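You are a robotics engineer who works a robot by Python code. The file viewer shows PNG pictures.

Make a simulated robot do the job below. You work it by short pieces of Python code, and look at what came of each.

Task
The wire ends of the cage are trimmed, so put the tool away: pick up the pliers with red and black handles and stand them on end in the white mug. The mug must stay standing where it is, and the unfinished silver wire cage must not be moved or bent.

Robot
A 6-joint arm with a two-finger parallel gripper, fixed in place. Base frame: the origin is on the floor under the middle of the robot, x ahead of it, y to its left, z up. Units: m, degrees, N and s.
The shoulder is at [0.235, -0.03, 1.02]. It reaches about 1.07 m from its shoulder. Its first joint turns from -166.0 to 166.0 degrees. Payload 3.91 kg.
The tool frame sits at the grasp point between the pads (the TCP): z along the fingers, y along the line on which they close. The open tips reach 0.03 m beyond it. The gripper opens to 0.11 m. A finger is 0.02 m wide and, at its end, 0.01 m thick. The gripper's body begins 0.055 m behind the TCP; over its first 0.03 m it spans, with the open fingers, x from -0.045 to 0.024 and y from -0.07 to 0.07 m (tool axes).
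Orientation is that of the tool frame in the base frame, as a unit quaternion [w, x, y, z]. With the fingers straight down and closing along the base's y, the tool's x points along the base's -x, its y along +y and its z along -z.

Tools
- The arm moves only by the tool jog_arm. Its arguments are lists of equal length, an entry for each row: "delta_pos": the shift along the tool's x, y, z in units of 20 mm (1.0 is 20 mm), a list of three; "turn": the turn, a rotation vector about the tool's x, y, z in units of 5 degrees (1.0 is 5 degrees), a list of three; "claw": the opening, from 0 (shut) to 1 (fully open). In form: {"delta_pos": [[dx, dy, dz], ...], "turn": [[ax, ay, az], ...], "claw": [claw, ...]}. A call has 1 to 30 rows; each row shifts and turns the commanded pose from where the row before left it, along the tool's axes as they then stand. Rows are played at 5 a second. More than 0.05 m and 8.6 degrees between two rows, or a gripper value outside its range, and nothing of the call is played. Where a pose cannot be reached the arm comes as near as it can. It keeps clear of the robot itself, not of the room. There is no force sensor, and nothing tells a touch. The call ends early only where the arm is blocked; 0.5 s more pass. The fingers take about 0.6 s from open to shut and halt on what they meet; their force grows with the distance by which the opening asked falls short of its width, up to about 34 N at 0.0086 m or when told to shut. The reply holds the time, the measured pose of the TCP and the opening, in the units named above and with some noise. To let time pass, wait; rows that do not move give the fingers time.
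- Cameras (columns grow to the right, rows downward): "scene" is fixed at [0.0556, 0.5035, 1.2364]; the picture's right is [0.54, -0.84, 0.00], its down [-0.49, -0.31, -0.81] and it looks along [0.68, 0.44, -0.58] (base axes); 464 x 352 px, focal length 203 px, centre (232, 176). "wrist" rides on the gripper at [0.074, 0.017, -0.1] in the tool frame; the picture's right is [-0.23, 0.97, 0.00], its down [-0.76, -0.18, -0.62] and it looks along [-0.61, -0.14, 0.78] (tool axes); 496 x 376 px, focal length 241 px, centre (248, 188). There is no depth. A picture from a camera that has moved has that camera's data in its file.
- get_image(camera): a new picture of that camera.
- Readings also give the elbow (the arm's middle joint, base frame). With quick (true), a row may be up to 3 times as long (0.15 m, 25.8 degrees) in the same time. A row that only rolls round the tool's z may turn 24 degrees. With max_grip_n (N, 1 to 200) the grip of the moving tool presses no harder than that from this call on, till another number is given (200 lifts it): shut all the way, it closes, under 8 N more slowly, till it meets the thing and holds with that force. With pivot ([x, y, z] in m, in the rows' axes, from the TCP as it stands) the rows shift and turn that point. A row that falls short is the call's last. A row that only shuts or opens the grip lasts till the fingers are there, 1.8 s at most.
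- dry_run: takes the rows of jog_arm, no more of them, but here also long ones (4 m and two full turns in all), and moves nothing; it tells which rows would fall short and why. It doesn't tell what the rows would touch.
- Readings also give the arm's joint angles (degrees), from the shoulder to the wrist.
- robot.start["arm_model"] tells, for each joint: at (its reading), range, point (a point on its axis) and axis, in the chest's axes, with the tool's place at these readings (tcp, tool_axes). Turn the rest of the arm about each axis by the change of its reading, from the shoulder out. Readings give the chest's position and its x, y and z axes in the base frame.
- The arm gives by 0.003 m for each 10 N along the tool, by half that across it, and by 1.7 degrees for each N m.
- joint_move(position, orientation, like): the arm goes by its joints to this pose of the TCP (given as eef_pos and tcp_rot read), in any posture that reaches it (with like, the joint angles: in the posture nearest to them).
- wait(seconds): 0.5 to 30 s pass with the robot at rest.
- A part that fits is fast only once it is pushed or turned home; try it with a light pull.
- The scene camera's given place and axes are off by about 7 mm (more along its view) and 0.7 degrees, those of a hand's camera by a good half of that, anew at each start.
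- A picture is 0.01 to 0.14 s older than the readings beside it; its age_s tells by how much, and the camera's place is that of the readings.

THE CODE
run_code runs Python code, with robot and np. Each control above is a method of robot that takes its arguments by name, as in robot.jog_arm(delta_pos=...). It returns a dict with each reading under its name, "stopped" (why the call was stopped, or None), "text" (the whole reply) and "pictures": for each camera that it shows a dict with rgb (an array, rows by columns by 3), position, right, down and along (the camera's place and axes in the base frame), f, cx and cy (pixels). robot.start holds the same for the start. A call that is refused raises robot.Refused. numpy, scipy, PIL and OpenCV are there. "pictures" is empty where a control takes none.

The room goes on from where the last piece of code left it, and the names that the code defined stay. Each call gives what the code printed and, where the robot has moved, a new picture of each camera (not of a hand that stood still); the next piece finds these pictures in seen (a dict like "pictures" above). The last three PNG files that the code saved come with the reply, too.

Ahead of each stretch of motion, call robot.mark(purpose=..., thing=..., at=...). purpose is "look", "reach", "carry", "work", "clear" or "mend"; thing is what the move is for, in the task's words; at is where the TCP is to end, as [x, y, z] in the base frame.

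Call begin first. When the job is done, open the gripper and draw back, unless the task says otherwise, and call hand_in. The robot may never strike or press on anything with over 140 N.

Request:
begin()

```text
The code runs in /workdir/runs/start0.
time: 0.0
eef_pos: [0.3491, 0.537, 0.8167]
tcp_rot: [0.0, 0.0, 1.0, 0.0]
opening: 0.1101
joint angles: [-78.7, 36.4, 0.0, 107.1, 0.0, 36.5, 78.7]
elbow: [0.2948, 0.2533, 1.3452]
chest position: [0.2349, 0.0001, 1.019]
chest axes: [[1.0, 0.0, -0.0001], [0.0, 1.0, -0.0001], [0.0001, 0.0001, 1.0]]
at 0 s; pictures: scene, wrist
```

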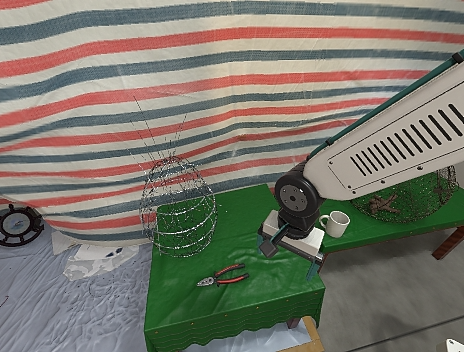

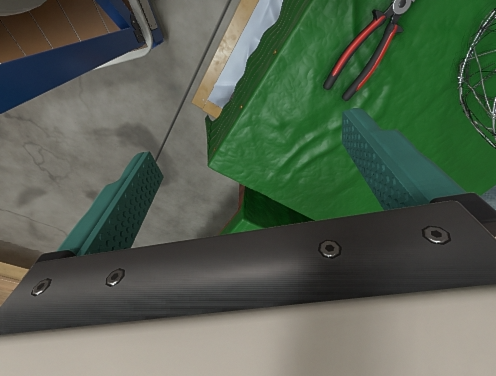

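```python
from PIL import Image
import cv2
s=robot.start
for k,v in s.items():
    if k!='pictures': print(k,v)
for n,p in s['pictures'].items():
    print(n,{k:v for k,v in p.items() if k!='rgb'})
def crop(p,x0,y0,x1,y1,sc,name,grid=0):
    im=p['rgb'] if isinstance(p,dict) else p
    c=Image.fromarray(im[y0:y1,x0:x1]).resize(((x1-x0)*sc,(y1-y0)*sc),Image.LANCZOS)
    c.save(name)
S0=s['pictures']['scene'];W0=s['pictures']['wrist']
crop(S0,130,140,390,352,4,'a.png')
crop(W0,0,0,496,376,2,'b.png')
```

```text
stopped None
text time: 0.0
eef_pos: [0.3491, 0.537, 0.8167]
tcp_rot: [0.0, 0.0, 1.0, 0.0]
opening: 0.1101
joint angles: [-78.7, 36.4, 0.0, 107.1, 0.0, 36.5, 78.7]
elbow: [0.2948, 0.2533, 1.3452]
chest position: [0.2349, 0.0001, 1.019]
chest axes: [[1.0, 0.0, -0.0001], [0.0, 1.0, -0.0001], [0.0001, 0.0001, 1.0]]
time 0.0
eef_pos [0.3491, 0.537, 0.8167]
tcp_rot [0.0, 0.0, 1.0, 0.0]
opening 0.1101
joint angles [-78.7, 36.4, 0.0, 107.1, 0.0, 36.5, 78.7]
elbow [0.2948, 0.2533, 1.3452]
chest position [0.2349, 0.0001, 1.019]
chest axes [[1.0, 0.0, -0.0001], [0.0, 1.0, -0.0001], [0.0001, 0.0001, 1.0]]
arm_model {'at': [-78.71, 36.42, 0.0, 107.07, 0.0, 36.51, 78.7], 'range': [[-164.0, 164.0], [-84.0, 118.0], [0.0, 0.0], [2.0, 147.0], [-164.0, 164.0], [-115.0, 115.0], [-172.0, 172.0]], 'point': [[-0.0001, -0.0301, -0.1499], [-0.0001, -0.0301, 0.0001], [0.0149, 0.045, 0.1039], [0.0564, 0.2529, 0.3216], [0.0789, 0.3658, 0.2356], [0.113, 0.5364, 0.0006], [0.113, 0.5364, -0.0694]], 'axis': [[0.0001, 0.0001, -1.0], [-0.9806, 0.1958, -0.0001], [0.0, 0.0, 0.0], [-0.9806, 0.1958, -0.0001], [0.1165, 0.5835, -0.8037], [-0.9807, 0.1958, -0.0001], [0.0001, 0.0002, -1.0]], 'slides': [False, False, False, False, False, False, False], 'tcp': [0.113, 0.5364, -0.2044], 'tool_axes': [[-1.0,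 -0.0002, -0.0001], [-0.0002, 1.0, 0.0002], [0.0001, 0.0002, -1.0]]}
scene {'position': array([0.0556, 0.5035, 1.2364]), 'right': array([ 0.5377, -0.8431,  0.    ]), 'down': array([-0.4928, -0.3143, -0.8114]), 'along': array([ 0.6841,  0.4363, -0.5845]), 'f': 202.9, 'cx': 232.0, 'cy': 176.0, 'age_s': 0.04}
wrist {'position': array([0.2753, 0.5542, 0.9164]), 'right': array([ 0.2265,  0.974 , -0.001 ]), 'down': array([ 0.7619, -0.1765,  0.6232]), 'along': array([ 0.6068, -0.1419, -0.7821]), 'f': 241.3, 'cx': 248.0, 'cy': 188.0, 'age_s': 0.021}
at 0 s; pictures: a.png, b.png
```

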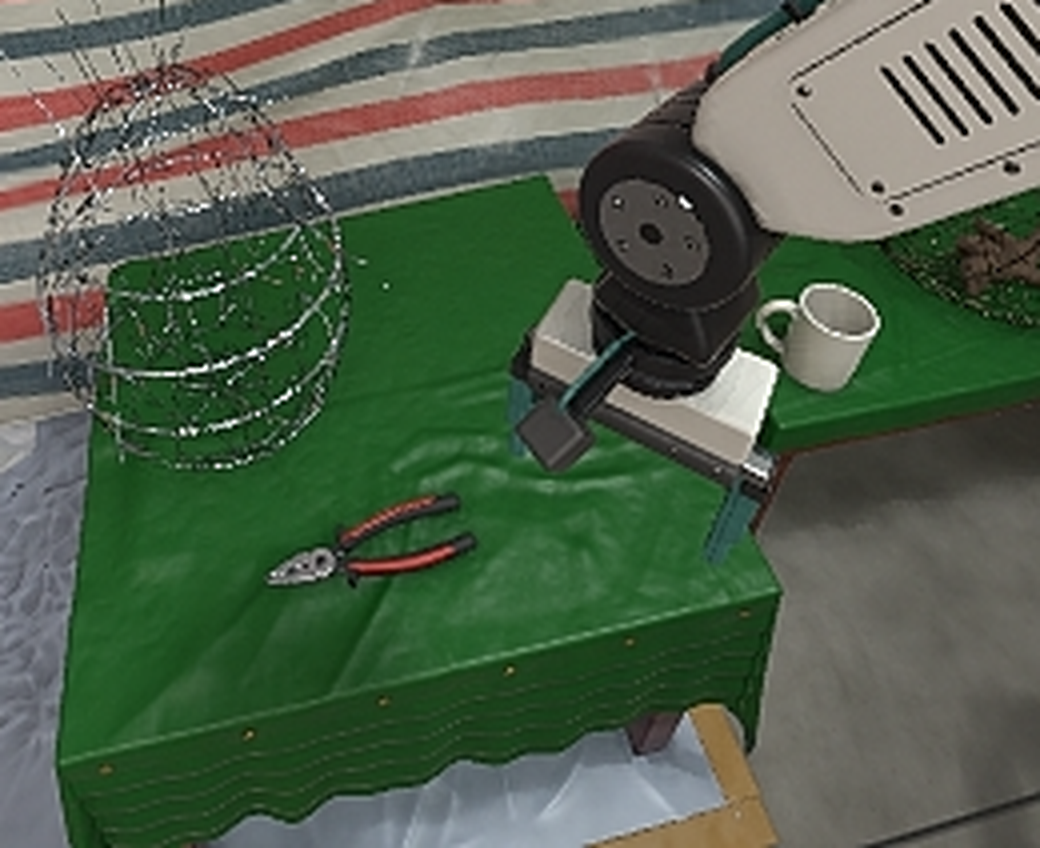

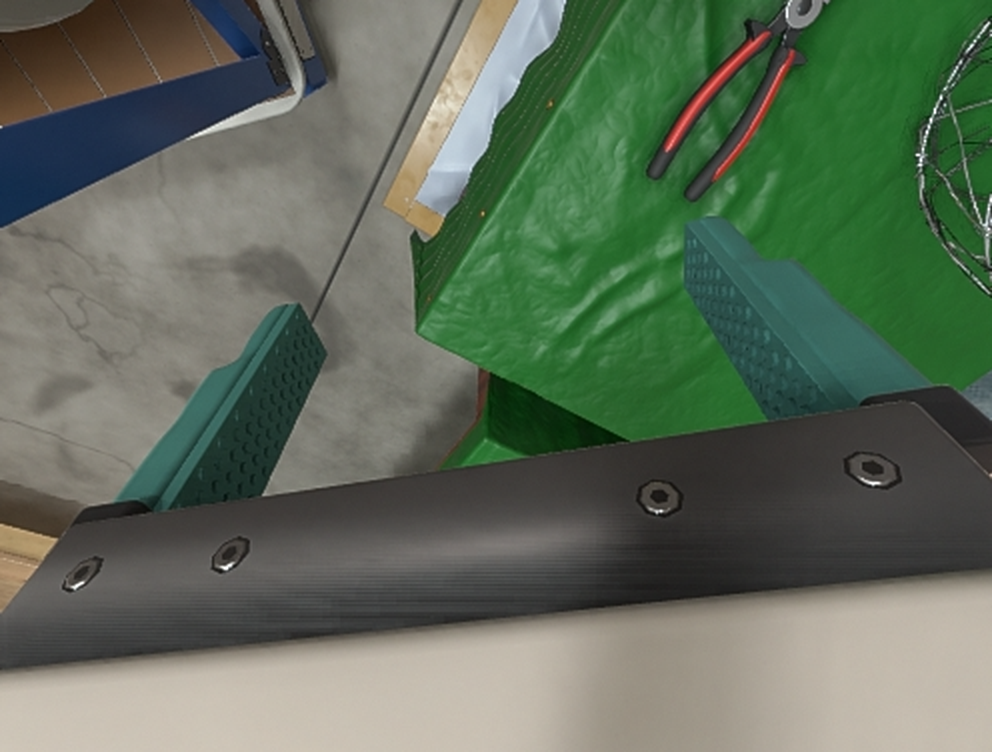

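```python
from scipy.spatial.transform import Rotation as R
def ray(p,u,v):
    d=np.array(p['along'])+np.array(p['right'])*(u-p['cx'])/p['f']+np.array(p['down'])*(v-p['cy'])/p['f']
    return np.array(p['position']),d/np.linalg.norm(d)
def tri(*obs):
    A=np.zeros((3,3));b=np.zeros(3);rs=[]
    for p,u,v in obs:
        o,d=ray(p,u,v);M=np.eye(3)-np.outer(d,d);A+=M;b+=M@o;rs.append((o,M))
    x=np.linalg.solve(A,b)
    return x.round(4),[round(float(np.linalg.norm(M@(x-o))),4) for o,M in rs]
def onz(p,u,v,z):
    o,d=ray(p,u,v);return (o+d*(z-o[2])/d[2]).round(4)
def proj(p,X):
    d=np.array(X)-p['position'];z=d@p['along']
    return np.array([p['cx']+p['f']*(d@p['right'])/z,p['cy']+p['f']*(d@p['down'])/z])
def sA(x,y): return (S0,130+x/4,140+y/4)
def wB(x,y): return (W0,x/2,y/2)
print('corner',tri(sA(780,592),wB(418,333)))
print('h near',tri(sA(473,541),wB(653,176)))
print('h far',tri(sA(459,500),wB(690,199)))
print('pivot',tri(sA(320,562),wB(805,10)))
print('stud',tri(sA(745,614),wB(430,298)))
print('stud',tri(sA(630,642),wB(483,213)))
print('stud',tri(sA(509,670),wB(550,104)))
crop(S0,185,250,260,300,12,'a.png')
crop(S0,305,195,365,250,14,'b.png')
crop(W0,300,0,440,120,7,'c.png')
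```

```text
corner (array([0.5192, 0.4165, 0.5096]), [0.0, 0.0])
h near (array([0.4309, 0.6647, 0.4759]), [0.0054, 0.0054])
h far (array([0.467 , 0.7013, 0.4597]), [0.0052, 0.0052])
pivot (array([0.3407, 0.7822, 0.461 ]), [0.0046, 0.0046])
stud (array([0.4915, 0.4365, 0.4962]), [0.0007, 0.0007])
stud (array([0.4181, 0.5104, 0.4984]), [0.0025, 0.0025])
stud (array([0.3526, 0.5855, 0.476 ]), [0.0056, 0.0056])
at 0 s; pictures: a.png, b.png, c.png
```

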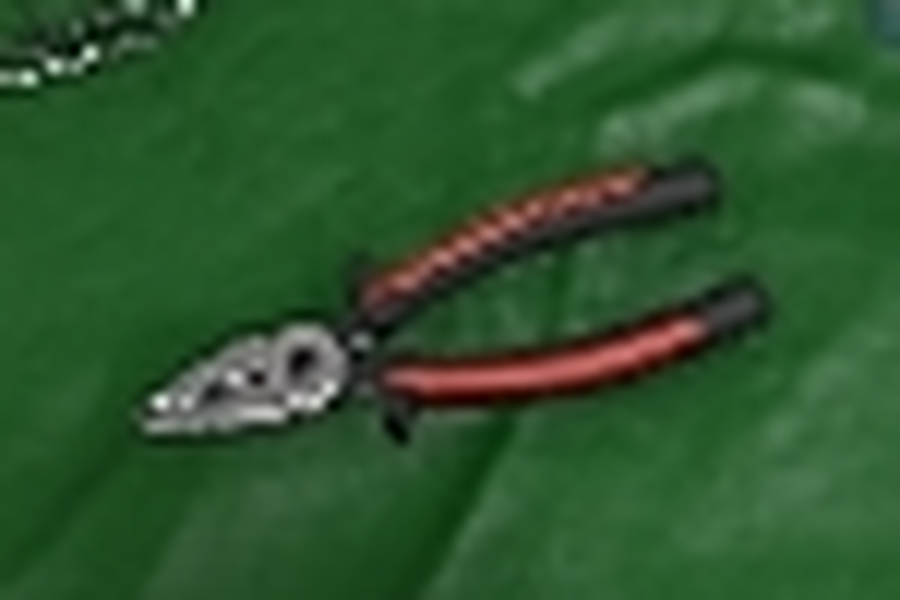

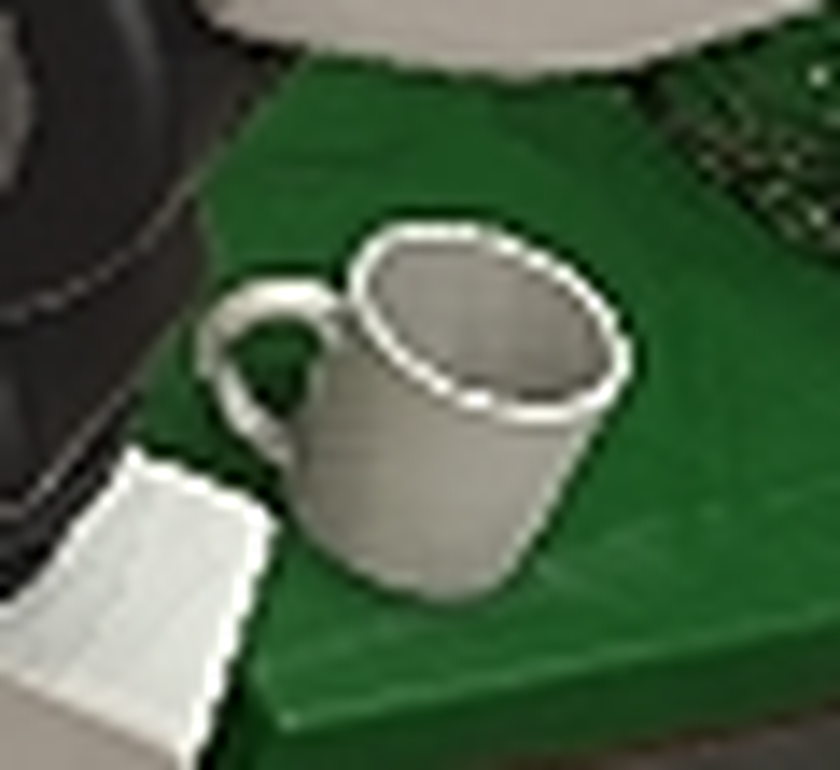

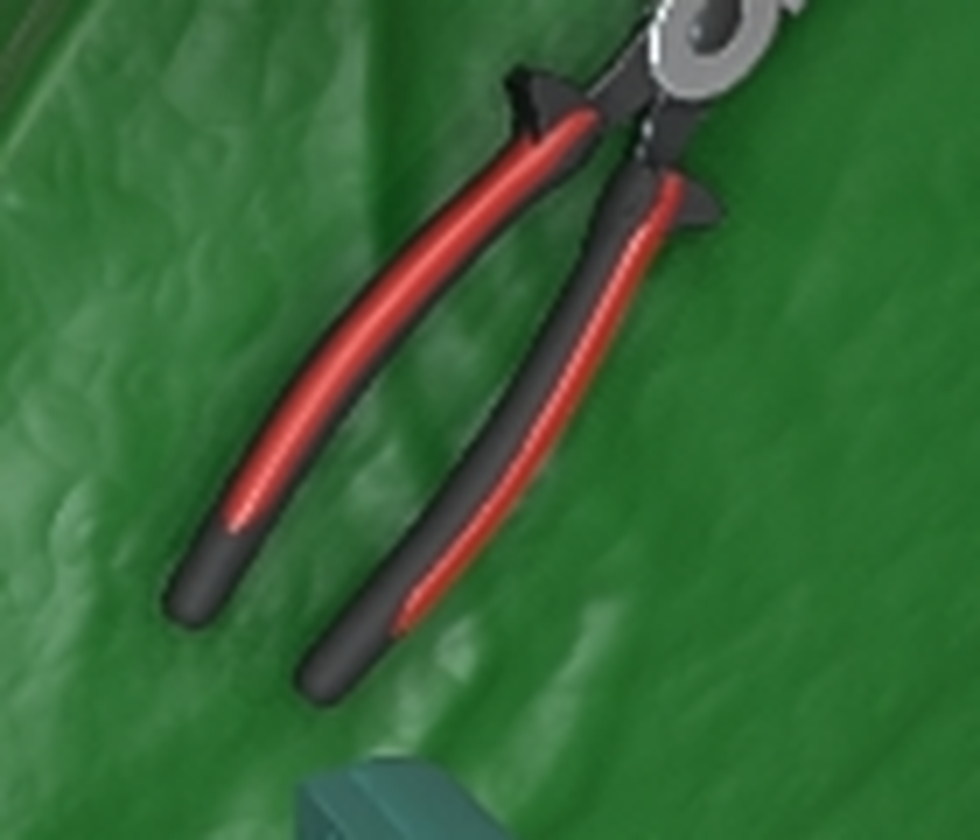

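```python
for z in (0.47,0.49,0.51):
    print('z',z)
    print(' nose',onz(S0,185+140/12,250+420/12,z),'pivot',onz(S0,185+303/12,250+362/12,z),onz(W0,300+716/7,20/7,z))
    print(' hn',onz(S0,185+765/12,250+295/12,z),onz(W0,300+185/7,620/7,z),' hf',onz(S0,185+718/12,250+180/12,z),onz(W0,300+315/7,698/7,z))
    print(' cage near',onz(*sA(215,470),z),onz(*sA(300,440),z),onz(*sA(120,450),z),onz(W0,461,85,z))
    print(' mug base front',onz(S0,305+430/14,195+600/14,z),'rim',[onz(S0,305+u/14,195+v/14,z+0.095) for u,v in [(490,322),(352,280),(628,360),(430,228),(550,417)]])
    print(' corners',[onz(*sA(*c),z) for c in [(780,592),(58,768),(548,176),(108,268),(782,428)]])

def Rq(q): return R.from_quat([q[1],q[2],q[3],q[0]])
def qR(r):
    q=r.as_quat();return [q[3],q[0],q[1],q[2]]
cmd={'p':np.array(s['eef_pos']),'r':Rq(s['tcp_rot']),'c':1.0}
def rows_from(poses,claws):
    p,r=cmd['p'],cmd['r'];D=[];T=[]
    for pp,rr in poses:
        D.append((r.inv().apply(pp-p)/0.02).tolist());T.append((np.degrees((r.inv()*rr).as_rotvec())/5).tolist());p,r=pp,rr
    return dict(delta_pos=D,turn=T,claw=[float(c) for c in claws])
def line(p1,r1,c1=None,n=None,step=0.03,ang=6.0,ease=True):
    p0,r0,c0=cmd['p'],cmd['r'],cmd['c'];p1=np.array(p1,float)
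    if c1 is None:c1=c0
    rv=(r0.inv()*r1).as_rotvec()
    if n is None:n=max(2,int(np.ceil(1.3*max(np.linalg.norm(p1-p0)/step,np.degrees(np.linalg.norm(rv))/ang))))
    t=np.arange(1,n+1)/n
    if ease:t=0.4*t+0.6*(3*t*t-2*t**3)
    return [(p0+(p1-p0)*a,r0*R.from_rotvec(rv*a)) for a in t],[c0+(c1-c0)*a for a in t]
def go(poses,claws,**kw):
    out=robot.jog_arm(**rows_from(poses,claws),**kw)
    cmd['p'],cmd['r']=poses[-1];cmd['c']=claws[-1]
    print(out['text']);print('stopped',out['stopped'])
    print('err',(np.array(out['eef_pos'])-cmd['p']).round(4),np.degrees((Rq(out['tcp_rot'])*cmd['r'].inv()).as_rotvec()).round(2))
    return out
def dry(poses,claws):
    print(robot.dry_run(**rows_from(poses,claws))['text'])
UP=np.array([0,0,1.])
def Rgrasp(n,a):
    a=np.radians(a);x=n*np.cos(a)+UP*np.sin(a);z=n*np.sin(a)-UP*np.cos(a)
    return R.from_matrix(np.c_[x,np.cross(z,x),z])
def Rplace(m,a):
    a=np.radians(a);x=-UP*np.cos(a)+m*np.sin(a);z=-UP*np.sin(a)-m*np.cos(a)
    return R.from_matrix(np.c_[x,np.cross(z,x),z])
n0=np.array([-0.74,0.67,0]);n0/=np.linalg.norm(n0)
G=np.array([0.40,0.71,0.51])
for az in (140,170,200):
    m=np.array([np.cos(np.radians(az)),np.sin(np.radians(az)),0])
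    print(az);dry([(G+[0.06,-0.055,0.13],Rgrasp(n0,45)),(G,Rgrasp(n0,45)),(G+[0.05,-0.05,0.2],Rgrasp(n0,20)),(np.array([0.8,0.44,0.76]),Rplace(m,45)),(np.array([0.8,0.44,0.63]),Rplace(m,45))],[1]*5)
```

```text
z 0.47
 nose [0.3002 0.8147 0.47  ] pivot [0.3415 0.7832 0.47  ] [0.3344 0.7724 0.47  ]
 hn [0.4386 0.6711 0.47  ] [0.4327 0.6605 0.47  ]  hf [0.4647 0.7033 0.47  ] [0.4604 0.693  0.47  ]
 cage near [0.3572 0.9333 0.47  ] [0.4324 0.8812 0.47  ] [0.3203 1.0345 0.47  ] [0.4802 0.8917 0.47  ]
 mug base front [0.8007 0.4201 0.47  ] rim [array([0.8304, 0.4343, 0.565 ]), array([0.8258, 0.4746, 0.565 ]), array([0.8365, 0.3956, 0.565 ]), array([0.8636, 0.4579, 0.565 ]), array([0.799 , 0.4123, 0.565 ])]
 corners [array([0.5445, 0.4117, 0.47  ]), array([0.1021, 0.8576, 0.47  ]), array([0.9972, 0.8497, 0.47  ]), array([0.4992, 1.2607, 0.47  ]), array([0.7258, 0.4486, 0.47  ])]
z 0.49
 nose [0.2939 0.8065 0.49  ] pivot [0.3341 0.7759 0.49  ] [0.3318 0.7626 0.49  ]
 hn [0.4286 0.6667 0.49  ] [0.4257 0.6557 0.49  ]  hf [0.454 0.698 0.49 ] [0.4521 0.6868 0.49  ]
 cage near [0.3493 0.9221 0.49  ] [0.4225 0.8713 0.49  ] [0.3134 1.0207 0.49  ] [0.471  0.8766 0.49  ]
 mug base front [0.7812 0.4223 0.49  ] rim [array([0.8073, 0.4364, 0.585 ]), array([0.8029, 0.4754, 0.585 ]), array([0.8133, 0.3988, 0.585 ]), array([0.8395, 0.4592, 0.585 ]), array([0.7768, 0.4151, 0.585 ])]
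 corners [array([0.5317, 0.4141, 0.49  ]), array([0.1009, 0.8483, 0.49  ]), array([0.9726, 0.8407, 0.49  ]), array([0.4876, 1.2409, 0.49  ]), array([0.7083, 0.45  , 0.49  ])]
z 0.51
 nose [0.2875 0.7984 0.51  ] pivot [0.3266 0.7686 0.51  ] [0.3291 0.7528 0.51  ]
 hn [0.4186 0.6623 0.51  ] [0.4186 0.6509 0.51  ]  hf [0.4433 0.6928 0.51  ] [0.4438 0.6806 0.51  ]
 cage near [0.3415 0.9108 0.51  ] [0.4127 0.8615 0.51  ] [0.3064 1.0068 0.51  ] [0.4618 0.8615 0.51  ]
 mug base front [0.7618 0.4245 0.51  ] rim [array([0.7842, 0.4384, 0.605 ]), array([0.7799, 0.4763, 0.605 ]), array([0.79 , 0.402, 0.605]), array([0.8155, 0.4606, 0.605 ]), array([0.7547, 0.4178, 0.605 ])]
 corners [array([0.519 , 0.4165, 0.51  ]), array([0.0997, 0.8391, 0.51  ]), array([0.9481, 0.8316, 0.51  ]), array([0.476 , 1.2211, 0.51  ]), array([0.6908, 0.4515, 0.51  ])]
140
every row is in reach
170
every row is in reach
200
every row is in reach
at 0 s; pictures: scene, wrist
```

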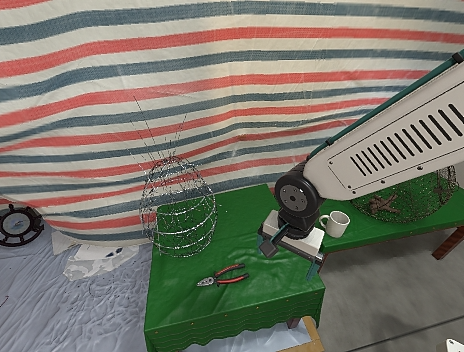

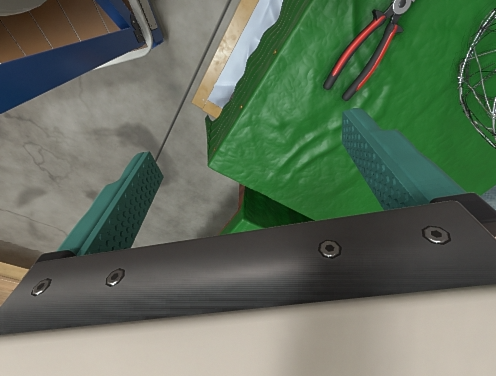

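```python
n0=np.array([-0.765,0.644,0]);n0/=np.linalg.norm(n0)
G=np.array([0.40,0.712,0.515])
P1=G-n0*0.06+UP*0.115
robot.mark(purpose="reach",thing="pliers with red and black handles",at=P1.round(3).tolist())
ps,cs=line(P1,Rgrasp(n0,45),0.85)
print(len(ps))
o1=go(ps,cs)
```

```text
13
time: 3.1
eef_pos: [0.4466, 0.6714, 0.6285]
tcp_rot: [-0.361, 0.317, 0.867, 0.131]
opening: 0.094
joint angles: [-62.1, 72.0, 0.0, 75.3, 69.9, 47.6, 45.7]
elbow: [0.4307, 0.3437, 1.1117]
joints allow a turn about the tool's z of: [120.0, -210.0]
chest position: [0.2349, 0.0001, 1.019]
chest axes: [[1.0, 0.0, -0.0001], [0.0, 1.0, -0.0002], [0.0001, 0.0002, 1.0]]
stopped None
err [ 0.0007 -0.002  -0.0015] [ 0.04  0.2  -0.04]
at 3 s; pictures: scene, wrist
```

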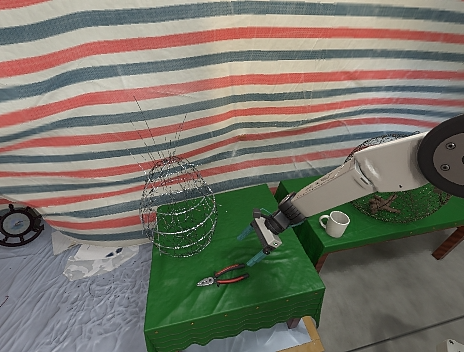

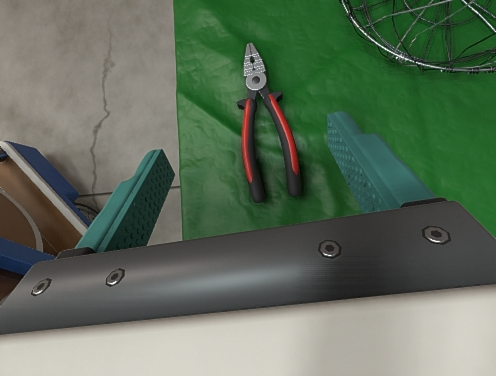

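```python
W1=seen['wrist'];S1=seen['scene']
print({k:v for k,v in W1.items() if k!='rgb'})
crop(W1,210,30,330,210,6,'a.png')
crop(S1,130,140,390,352,4,'b.png')
crop(W0,300,0,440,120,7,'c.png')
```

```text
{'position': array([0.4699, 0.6748, 0.7515]), 'right': array([ 0.7506,  0.6405, -0.1625]), 'down': array([ 0.6333, -0.7674, -0.0997]), 'along': array([-0.1886, -0.028 , -0.9817]), 'f': 241.3, 'cx': 248.0, 'cy': 188.0, 'age_s': 0.032}
at 3 s; pictures: a.png, b.png, c.png
```

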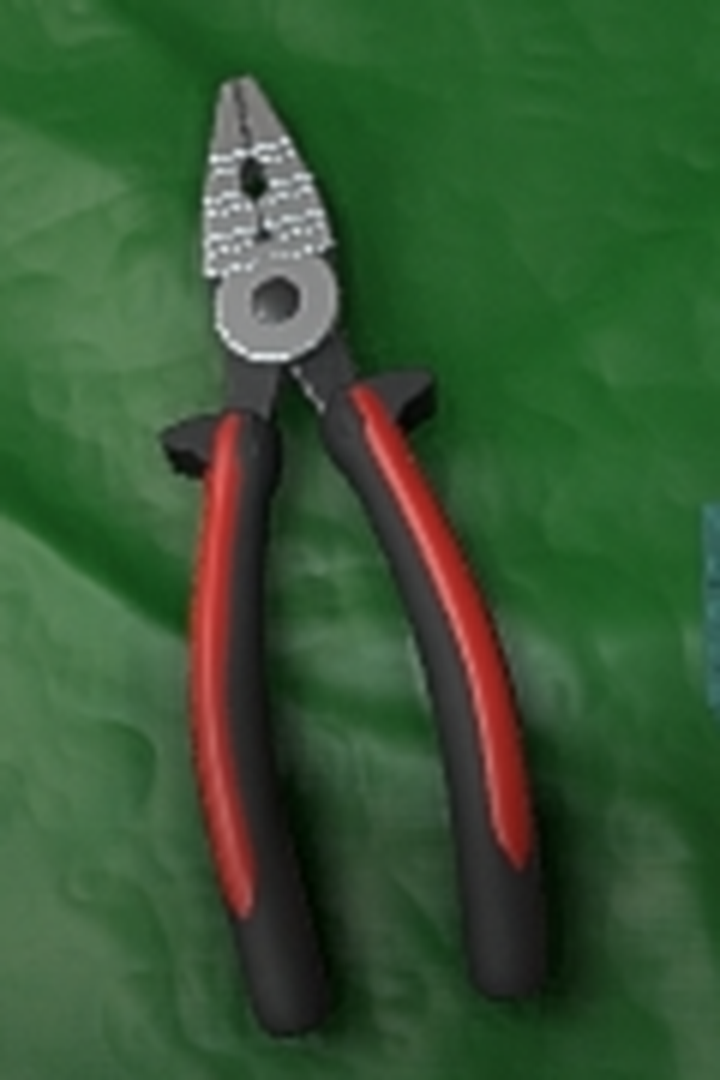

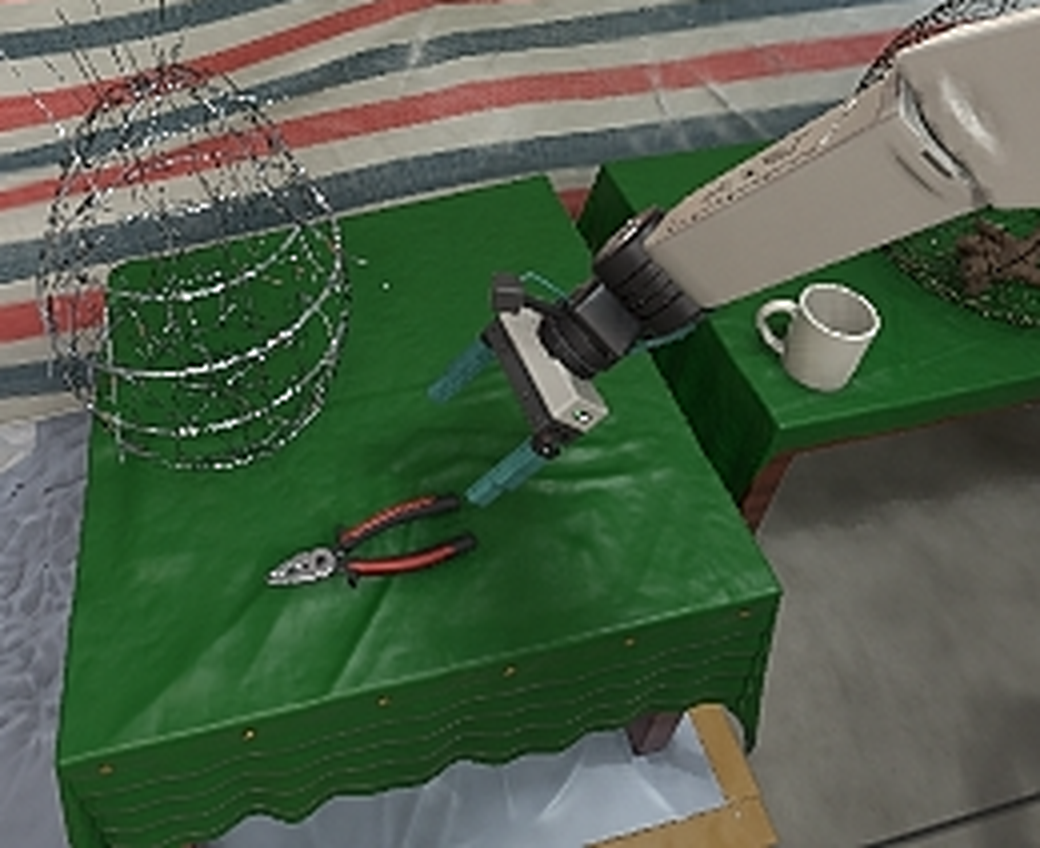

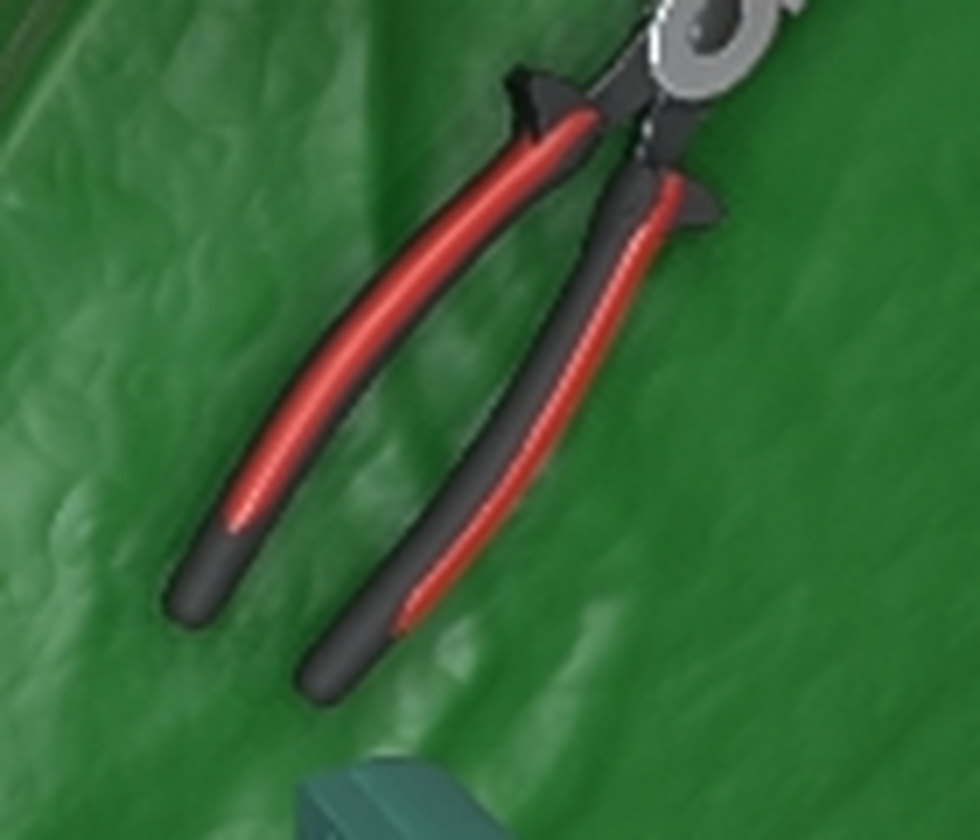

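```python
def w1(x,y): return (W1,210+x/6,30+y/6)
def w0(x,y): return (W0,300+x/7,y/7)
def s0(x,y): return (S0,185+x/12,250+y/12)
pts={'rivet':(w1(276,299),w0(716,22),s0(303,362)),
'redL_end':(w1(243,917),w0(233,531),s0(705,328)),
'redR_end':(w1(520,868),w0(400,634),s0(645,178)),
'redL_st':(w1(232,415),w0(596,112),s0(385,378)),
'redR_st':(w1(355,388),w0(674,175),s0(365,300)),
'endL':(w1(293,1010),w0(192,603),s0(748,300)),
'endR':(w1(507,972),w0(324,680),s0(700,185)),
'guardL':(w1(163,435),w0(518,70),s0(400,430)),
'guardR':(w1(430,375),w0(722,208),s0(352,262))}
for k,(a,b,c) in pts.items(): print(k,tri(a,b),tri(a,c))
print('nose',tri(w1(236,78),s0(142,418)))
crop(W1,120,90,400,240,4,'a.png')
# predicted finger tip corners
rt=Rq(o1['tcp_rot']);pt=np.array(o1['eef_pos'])
for sy in(-1,1):
    for sx in(-1,1):
        X=pt+rt.apply([sx*0.01,sy*0.047,0.03]);print(sy,sx,((proj(W1,X)-[120,90])*4).round(0),((proj(S1,X)-[130,140])*4).round(0))
```

```text
rivet (array([0.3351, 0.7755, 0.4666]), [0.0012, 0.0012]) (array([0.3387, 0.777 , 0.4765]), [0.0036, 0.0036])
redL_end (array([0.4141, 0.6731, 0.469 ]), [0.0003, 0.0003]) (array([0.415 , 0.6765, 0.4802]), [0.0033, 0.0033])
redR_end (array([0.4496, 0.7151, 0.4673]), [0.0002, 0.0002]) (array([0.4492, 0.718 , 0.477 ]), [0.0042, 0.0042])
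redL_st (array([0.3452, 0.7505, 0.47  ]), [0.0007, 0.0007]) (array([0.348 , 0.7523, 0.4783]), [0.0033, 0.0033])
redR_st (array([0.3613, 0.77  , 0.4678]), [0.0011, 0.0011]) (array([0.3643, 0.7716, 0.4781]), [0.0038, 0.0038])
endL (array([0.4324, 0.6651, 0.4593]), [0.0003, 0.0003]) (array([0.4328, 0.6697, 0.4758]), [0.0042, 0.0042])
endR (array([0.4603, 0.6985, 0.4597]), [0.0001, 0.0001]) (array([0.4593, 0.7019, 0.4736]), [0.0047, 0.0047])
guardL (array([0.3341, 0.7381, 0.4637]), [0.0027, 0.0027]) (array([0.3385, 0.7405, 0.4765]), [0.0026, 0.0026])
guardR (array([0.3709, 0.7823, 0.4651]), [0.0008, 0.0008]) (array([0.3734, 0.7837, 0.4746]), [0.0039, 0.0039])
nose (array([0.2993, 0.8097, 0.4737]), [0.0031, 0.0031])
-1 -1 [254. 376.] [491. 505.]
-1 1 [203. 277.] [476. 500.]
1 -1 [827. 266.] [453. 413.]
1 1 [823. 146.] [439. 407.]
at 3 s; pictures: a.png
```

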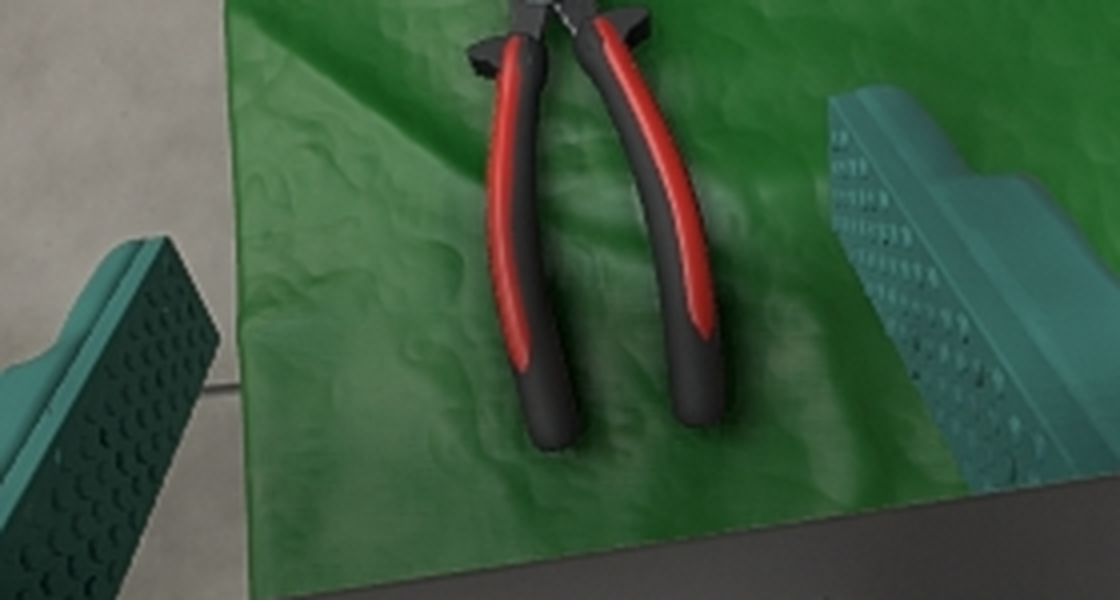

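```python
def pair(p,boxes,sc,name):
    ims=[np.array(Image.fromarray(p['rgb'][y0:y1,x0:x1]).resize(((x1-x0)*sc,(y1-y0)*sc),Image.BICUBIC)) for x0,y0,x1,y1 in boxes]
    Image.fromarray(np.hstack(ims)).save(name)
pair(W0,[(125,140,175,190),(330,100,380,150)],12,'a.png')
pair(W1,[(135,140,185,190),(315,105,365,155)],12,'b.png')
crop(S1,228,205,298,275,14,'c.png')
```

```text
at 3 s; pictures: a.png, b.png, c.png
```

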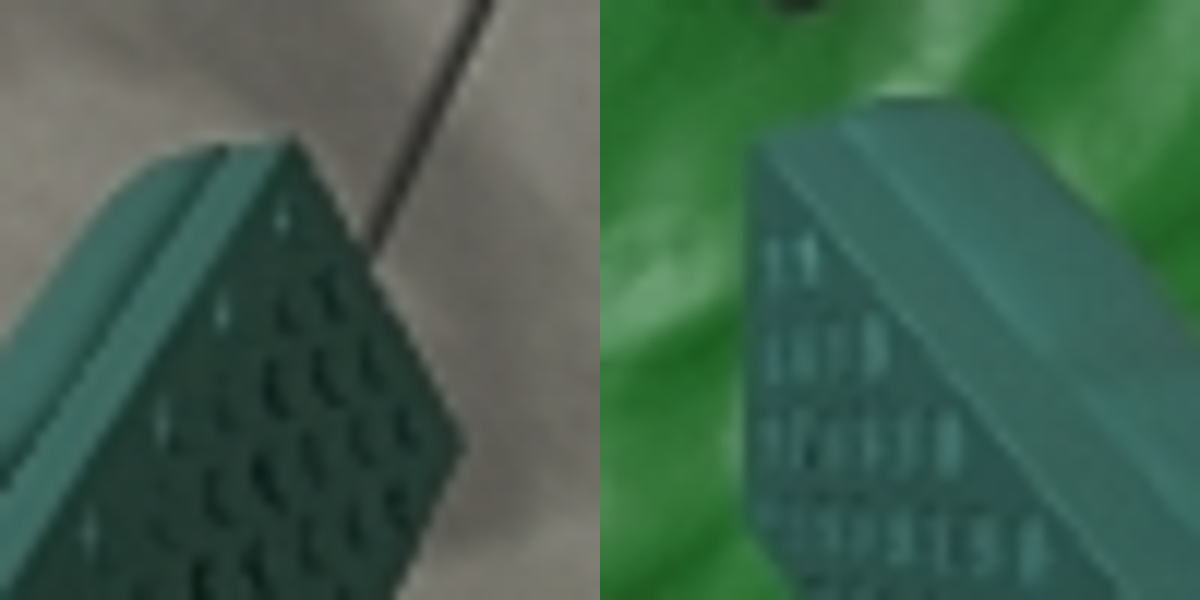

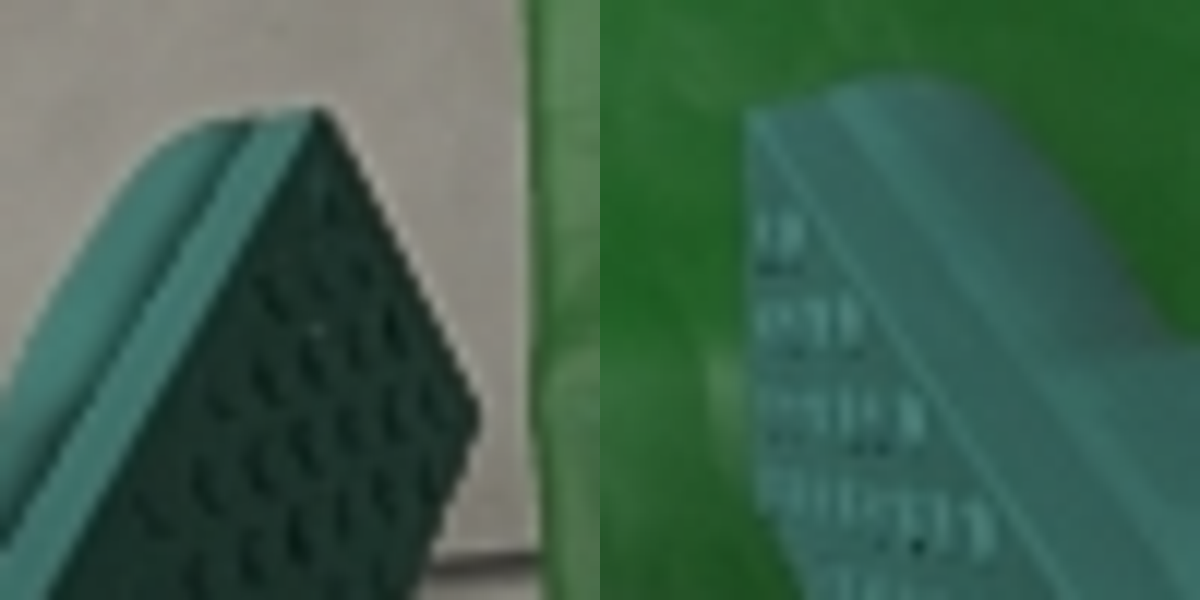

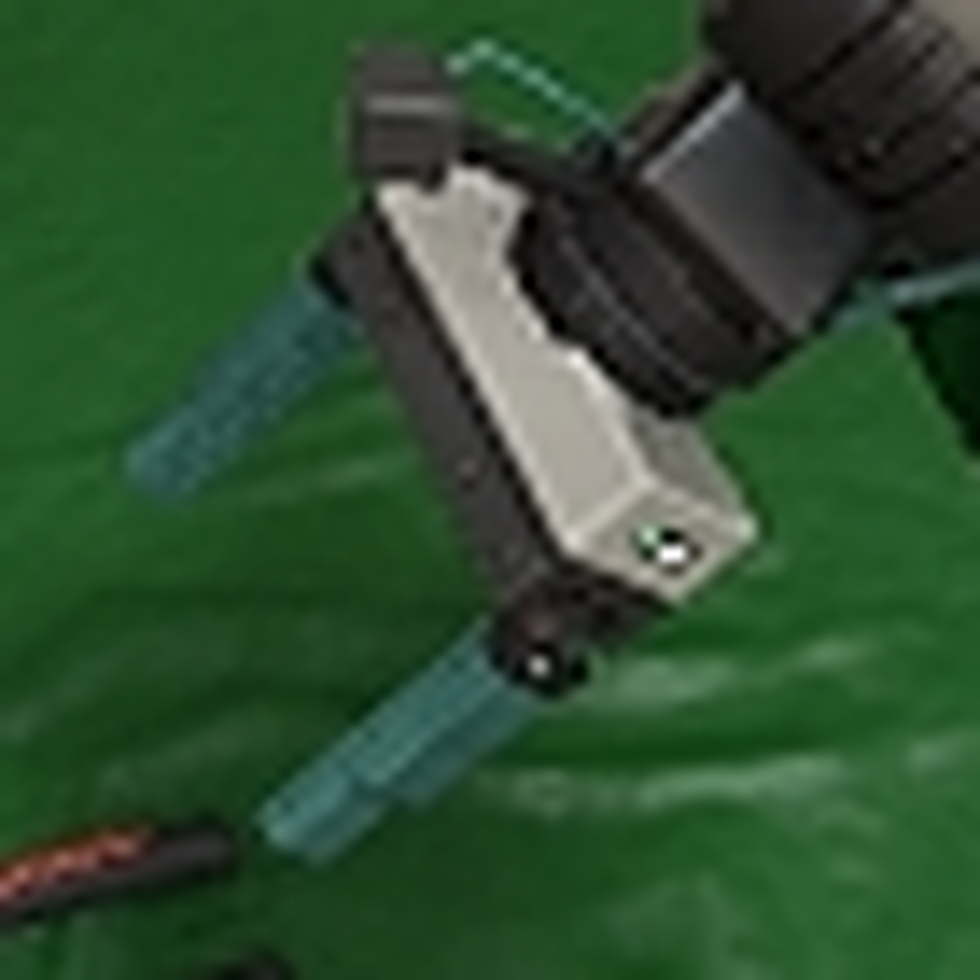

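```python
from scipy.optimize import least_squares
def camR(p): return np.c_[p['right'],p['down'],p['along']]
def corr(p,d):
    q=dict(p);M=camR(p);q['position']=p['position']+M@d[:3];M2=M@R.from_rotvec(d[3:6]).as_matrix()
    q['right'],q['down'],q['along']=M2.T;return q
def isW(p): return p['cx']==248
tips=[(W0,s,-1,1,125+293/12,140+135/12),(W0,s,-1,-1,125+468/12,140+445/12),(W0,s,1,1,330+148/12,100+140/12),(W0,s,1,-1,330+145/12,100+535/12),
(W1,o1,-1,1,135+320/12,140+106/12),(W1,o1,-1,-1,135+482/12,140+412/12),(W1,o1,1,1,315+147/12,105+110/12),(W1,o1,1,-1,315+155/12,105+505/12),
(S1,o1,-1,1,228+258/14,205+822/14),(S1,o1,1,-1,228+172/14,205+505/14)]
feat={k:list(v) for k,v in pts.items() if not k.startswith('guard')}
feat['nose']=[w1(236,78),s0(142,418)]
feat['corner']=[sA(780,592),wB(418,333)]
feat['st1']=[sA(745,614),wB(430,298)];feat['st2']=[sA(630,642),wB(483,213)];feat['st3']=[sA(509,670),wB(550,104)]
# nominal mount in tool frame
def mount(p,o):
    r=Rq(o['tcp_rot']);return r.inv().apply(p['position']-np.array(o['eef_pos'])),r.inv().as_matrix()@camR(p)
print(mount(W0,s),mount(W1,o1))
def ba(feat,tips,sig_tip=(0.0005,0.001,0.0005),verbose=True):
    keys=list(feat)
    x0=np.r_[np.zeros(15),np.concatenate([tri(*feat[k])[0] for k in keys])]
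    def res(x):
        dw,ds,dt=x[:6],x[6:12],x[12:15];r=[dw[:3]/0.003,dw[3:]/np.radians(0.35),ds[:3]/np.array([0.005,0.005,0.01]),ds[3:]/np.radians(0.55),dt/np.array(sig_tip)]
        for p,o,sy,sx,u,v in tips:
            X=np.array(o['eef_pos'])+Rq(o['tcp_rot']).apply([sx*(0.01+dt[0]),sy*(o['opening']/2+dt[1]),0.03+dt[2]])
            r.append((proj(corr(p,dw if isW(p) else ds),X)-[u,v])/(0.6 if isW(p) else 0.8))
        for i,k in enumerate(keys):
            X=x[15+3*i:18+3*i]
            for p,u,v in feat[k]: r.append((proj(corr(p,dw if isW(p) else ds),X)-[u,v])/0.6)
        return np.concatenate(r)
    f=least_squares(res,x0,x_scale=0.001,loss='soft_l1');x=f.x
    C=np.linalg.inv(f.jac.T@f.jac);sd=np.sqrt(np.diag(C))
    if verbose:
        print('dw',x[:3].round(4),np.degrees(x[3:6]).round(2),'ds',x[6:9].round(4),np.degrees(x[9:12]).round(2),'dt',x[12:15].round(4))
        print('res',f.fun.round(1))
        for i,k in enumerate(keys):print(k,x[15+3*i:18+3*i].round(4),sd[15+3*i:18+3*i].round(4))
    return x[:6],x[6:12],{k:x[15+3*i:18+3*i] for i,k in enumerate(keys)}
dw,ds,PT=ba(feat,tips)
print();ba(feat,tips,(0.001,0.002,0.005))
```

```text
(array([ 0.0738,  0.0172, -0.0997]), array([[-0.2265, -0.7619, -0.6068],
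       [ 0.974 , -0.1765, -0.1419],
       [ 0.001 , -0.6232,  0.7821]])) (array([ 0.07624736,  0.01740444, -0.0978104 ]), array([[-2.27658290e-01, -7.60930210e-01, -6.07527691e-01],
       [ 9.73764716e-01, -1.78449195e-01, -1.41269023e-01],
       [-9.17029790e-04, -6.23741004e-01,  7.81691766e-01]]))
dw [0.0028 0.0035 0.0042] [-0.06 -0.13 -0.21] ds [ 0.0026  0.0007 -0.0081] [-0.12  0.39 -0.24] dt [0.     0.0018 0.    ]
res [ 0.9  1.2  1.4 -0.2 -0.4 -0.6  0.5  0.1 -0.8 -0.2  0.7 -0.4  0.   1.8
  0.1 -0.1 -2.1 -0.4 -1.7 -0.1 -4.9 -0.4 -5.3  0.3  6.   0.5  7.   0.
  5.3  0.4  3.1  0.1  0.2  0.3  0.6 -0.1  0.1  0.2  0.2 -0.2  0.3 -0.
  0.1 -0.2 -0.2 -0.5 -0.6  0.1 -0.1 -0.3 -0.2  0.2 -0.6  0.1 -0.3 -0.6
  0.  -0.3 -0.3 -0.   0.   0.1  0.2 -0.1  0.4 -0.   0.1  0.4  0.   0.1
  0.4  0.1 -0.1 -0.1 -0.   0.4 -0.1 -0.   0.  -0.2 -0.1  0.4 -0.6 -0.
 -0.4 -0.4  0.4 -0.   0.3 -0.2  0.1 -0.1  0.1  0.6  0.1  0.2 -0.1]
rivet [0.3405 0.7723 0.4683] [0.0014 0.0014 0.0025]
redL_end [0.4186 0.6716 0.471 ] [0.001 0.001 0.003]
redR_end [0.4532 0.7126 0.4705] [0.0009 0.0013 0.0036]
redL_st [0.3504 0.7478 0.471 ] [0.0014 0.0013 0.0025]
redR_st [0.3665 0.7668 0.47  ] [0.0013 0.0015 0.0026]
endL [0.4367 0.6639 0.4629] [0.001  0.0011 0.0033]
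endR [0.4637 0.6964 0.4638] [0.0009 0.0012 0.0037]
nose [0.3012 0.8051 0.4667] [0.0023 0.002  0.0032]
corner [0.5651 0.3938 0.442 ] [0.0119 0.006  0.0195]
st1 [0.5343 0.4163 0.4237] [0.0106 0.0052 0.0198]
st2 [0.4502 0.5004 0.4276] [0.0067 0.0023 0.0176]
st3 [0.3672 0.5823 0.4341] [0.0031 0.0017 0.0131]

dw [0.0028 0.003  0.0036] [-0.05 -0.11 -0.18] ds [ 0.0021  0.001  -0.0096] [-0.08  0.38 -0.2 ] dt [0.0001 0.0025 0.0016]
res [ 0.9  1.   1.2 -0.1 -0.3 -0.5  0.4  0.2 -1.  -0.2  0.7 -0.4  0.1  1.2
  0.3 -0.  -2.2 -0.3 -1.7 -0.3 -5.  -0.5 -5.5  0.2  5.9  0.4  6.9  0.2
  5.   0.6  2.8  0.1  0.5  0.2  0.6 -0.1  0.2  0.4  0.1 -0.2  0.3 -0.
  0.1 -0.2 -0.2 -0.4 -0.6  0.1 -0.2 -0.4 -0.2  0.2 -0.6  0.1 -0.2 -0.5
 -0.  -0.3 -0.4 -0.1  0.1  0.2  0.1 -0.1  0.3 -0.   0.1  0.3  0.1  0.2
  0.4  0.1 -0.2 -0.2 -0.   0.5 -0.1 -0.1  0.1 -0.2 -0.2  0.4 -0.6 -0.
 -0.4 -0.4  0.3 -0.   0.3 -0.2  0.1 -0.1  0.1  0.6  0.1  0.2 -0.1]
rivet [0.3399 0.7732 0.4678] [0.0017 0.0021 0.0027]
redL_end [0.4181 0.6722 0.4703] [0.0013 0.0016 0.0032]
redR_end [0.4529 0.7134 0.4696] [0.0011 0.0018 0.0039]
redL_st [0.3497 0.7486 0.4705] [0.0016 0.0019 0.0027]
redR_st [0.3659 0.7677 0.4694] [0.0016 0.0021 0.0028]
endL [0.4363 0.6644 0.4621] [0.0013 0.0016 0.0035]
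endR [0.4634 0.6971 0.4629] [0.0012 0.0017 0.0039]
nose [0.3004 0.8062 0.4662] [0.0025 0.0027 0.0034]
corner [0.5649 0.3939 0.4409] [0.012  0.0062 0.0201]
st1 [0.5341 0.4164 0.4226] [0.0107 0.0052 0.0204]
st2 [0.4499 0.5007 0.4263] [0.0068 0.0025 0.018 ]
st3 [0.3667 0.5829 0.433 ] [0.0032 0.0021 0.0135]
at 3 s; pictures: none, as the robot has not moved
```

```python
mp,mR=mount(W0,s)
def toolpose(W):
    Rt=camR(W)@mR.T;r=R.from_matrix(Rt);return W['position']-r.apply(mp),r
def asread(W,op):
    p,r=toolpose(W);return {'eef_pos':p,'tcp_rot':qR(r),'opening':op}
t0=asread(W0,0.11);t1=asread(W1,0.0935);print(t0,t1)
tips=[(p,t0 if o is s else t1,*rest) for p,o,*rest in tips]
dw,ds,PT=ba(feat,tips)
print();_=ba(feat,tips,(0.001,0.002,0.005))
for i in range(3):
    g=robot.get_image(camera='wrist');print(g['text'],g['pictures']['wrist']['position'])
```

```text
{'eef_pos': array([0.3491, 0.537 , 0.8167]), 'tcp_rot': [np.float64(1.1631883964915426e-17), np.float64(2.759300729234435e-16), np.float64(1.0), np.float64(-4.4340208196119394e-17)], 'opening': 0.11} {'eef_pos': array([0.44452176, 0.67352937, 0.62887578]), 'tcp_rot': [np.float64(-0.3603751413277178), np.float64(0.31794666504633573), np.float64(0.8670531202652315), np.float64(0.1313718475826027)], 'opening': 0.0935}
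dw [0.002  0.0021 0.004 ] [-0.19  0.15 -0.49] ds [ 0.0012  0.0003 -0.0103] [-0.14  0.25 -0.49] dt [ 0.0001  0.0019 -0.0001]
res [ 0.7  0.7  1.3 -0.6  0.4 -1.4  0.2  0.1 -1.  -0.3  0.5 -0.9  0.2  1.9
 -0.1 -0.1 -0.  -0.5  0.6  0.6 -0.4 -0.2 -0.9  0.5 -0.3  0.4  1.5 -0.3
  0.8 -0.3 -0.6 -0.4 -0.   0.2  0.5 -0.2  0.4  0.6  0.2 -0.1  0.4 -0.
  0.1 -0.2 -0.1 -0.4 -0.6  0.1 -0.2 -0.4 -0.1  0.3 -0.5  0.  -0.1 -0.3
 -0.  -0.3 -0.3 -0.1  0.2  0.4  0.2 -0.1  0.4 -0.   0.   0.2  0.1  0.2
  0.4  0.1 -0.3 -0.2  0.   0.5 -0.  -0.1  0.1 -0.2 -0.2  0.4 -0.7 -0.
 -0.5 -0.3  0.3 -0.   0.3 -0.2  0.1 -0.1  0.1  0.7  0.1  0.3 -0.1]
rivet [0.339  0.7735 0.466 ] [0.0014 0.0014 0.0023]
redL_end [0.4181 0.6727 0.4688] [0.0011 0.001  0.003 ]
redR_end [0.4528 0.7143 0.4679] [0.0009 0.0012 0.0036]
redL_st [0.3491 0.7489 0.4687] [0.0014 0.0013 0.0023]
redR_st [0.3651 0.7682 0.4676] [0.0013 0.0014 0.0025]
endL [0.4364 0.665  0.4606] [0.001  0.001  0.0032]
endR [0.4635 0.698  0.4612] [0.001  0.0011 0.0037]
nose [0.2993 0.8065 0.4646] [0.0023 0.002  0.0031]
corner [0.5685 0.394  0.4376] [0.012  0.0062 0.0202]
st1 [0.5374 0.4164 0.419 ] [0.0106 0.0052 0.0202]
st2 [0.4516 0.5009 0.4237] [0.0068 0.0023 0.018 ]
st3 [0.3673 0.5828 0.4311] [0.0032 0.0017 0.0134]

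dw [0.0024 0.0024 0.0029] [-0.25  0.03 -0.51] ds [ 0.0012  0.     -0.0112] [-0.12  0.27 -0.53] dt [ 0.0001  0.0021 -0.0006]
res [ 0.8  0.8  1.  -0.7  0.1 -1.5  0.2  0.  -1.1 -0.2  0.5 -1.   0.1  1.1
 -0.1 -0.1 -0.1 -0.4  0.6  0.5 -0.4 -0.2 -0.8  0.4 -0.3  0.4  1.5 -0.2
  0.8 -0.3 -0.6 -0.4  0.   0.1  0.4 -0.2  0.4  0.6  0.1 -0.1  0.4  0.
 -0.  -0.3 -0.1 -0.4 -0.5  0.1 -0.2 -0.4 -0.1  0.3 -0.5  0.  -0.1 -0.3
 -0.  -0.3 -0.3 -0.1  0.2  0.4  0.2 -0.1  0.4 -0.  -0.1  0.2  0.2  0.2
  0.5  0.1 -0.3 -0.2  0.1  0.5  0.  -0.1  0.1 -0.2 -0.2  0.4 -0.7 -0.
 -0.5 -0.3  0.3 -0.   0.3 -0.2  0.  -0.1  0.1  0.7  0.1  0.3 -0.1]
rivet [0.3392 0.7731 0.4665] [0.0018 0.0022 0.0027]
redL_end [0.4183 0.6721 0.4691] [0.0014 0.0016 0.0033]
redR_end [0.4531 0.7138 0.4681] [0.0012 0.0019 0.0039]
redL_st [0.3492 0.7484 0.4692] [0.0017 0.002  0.0027]
redR_st [0.3653 0.7677 0.4681] [0.0017 0.0022 0.0028]
endL [0.4367 0.6644 0.4609] [0.0013 0.0016 0.0036]
endR [0.4638 0.6975 0.4614] [0.0012 0.0018 0.004 ]
nose [0.2994 0.806  0.4651] [0.0026 0.0028 0.0033]
corner [0.5675 0.3936 0.4405] [0.012  0.0063 0.0207]
st1 [0.5366 0.416  0.4217] [0.0105 0.0053 0.0208]
st2 [0.4513 0.5003 0.4256] [0.0068 0.0024 0.0184]
st3 [0.3672 0.5821 0.4323] [0.0033 0.0021 0.0138]
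taken [0.4699 0.6748 0.7515]
taken [0.4699 0.6748 0.7515]
taken [0.4699 0.6748 0.7515]
at 3 s; pictures: none, as the robot has not moved
```

```python
def ortho(p,origin,ex,ey,xr,yr,res=0.00025):
    xs=np.arange(xr[0],xr[1],res);ys=np.arange(yr[0],yr[1],res)
    X=origin[None,None]+xs[None,:,None]*ex+ys[:,None,None]*ey
    d=X-p['position'];z=d@p['along']
    u=p['cx']+p['f']*(d@p['right'])/z-0.5;v=p['cy']+p['f']*(d@p['down'])/z-0.5
    im=cv2.remap(p['rgb'],u.astype('f4'),v.astype('f4'),cv2.INTER_CUBIC)
    return im,xs,ys
nose=PT['nose'].copy();hm=(PT['endL']+PT['endR'])/2
n=nose-hm;n[2]=0;n/=np.linalg.norm(n);side=np.cross(n,UP);print(n,side)
o=nose.copy();o[2]=0.461
im,xs,ys=ortho(corr(W1,dw),o,-n,side,(-0.02,0.22),(-0.05,0.05))
g=im.astype(int);mask=~((g[...,1]>g[...,0]+12)&(g[...,1]>g[...,2]+12))
for x in np.arange(0.0,0.205,0.01):
    j=int(round((x+0.02)/0.00025));w=np.where(mask[:,j]&(abs(ys)<0.04))[0]
    if len(w):print(round(x,3),ys[w[0]].round(4),ys[w[-1]].round(4),(ys[w[-1]]-ys[w[0]]).round(4),((ys[w[-1]]+ys[w[0]])/2).round(4))
Image.fromarray(im).save('a.png')
```

```text
[-0.7695078   0.63863741  0.        ] [ 0.63863741  0.7695078  -0.        ]
0.0 -0.0032 0.0033 0.0065 0.0
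0.01 -0.0065 0.0075 0.014 0.0005
0.02 -0.01 0.0103 0.0203 0.0001
0.03 -0.0122 0.0133 0.0255 0.0005
0.04 -0.0132 0.014 0.0273 0.0004
0.05 -0.0127 0.0133 0.026 0.0003
0.06 -0.0125 0.0125 0.025 0.0
0.07 -0.017 0.0178 0.0348 0.0004
0.08 -0.0257 0.0265 0.0523 0.0004
0.09 -0.0237 0.0235 0.0473 -0.0001
0.1 -0.0265 0.0265 0.053 0.0
0.11 -0.0292 0.0288 0.058 -0.0002
0.12 -0.0315 0.031 0.0625 -0.0002
0.13 -0.033 0.0328 0.0658 -0.0001
0.14 -0.0337 0.0338 0.0675 0.0
0.15 -0.0337 0.0338 0.0675 0.0
0.16 -0.0332 0.0338 0.067 0.0003
0.17 -0.0325 0.0338 0.0663 0.0006
0.18 -0.0305 0.0325 0.063 0.001
0.19 -0.0295 0.0313 0.0608 0.0009
0.2 -0.026 0.0275 0.0535 0.0008
at 3 s; pictures: a.png
```

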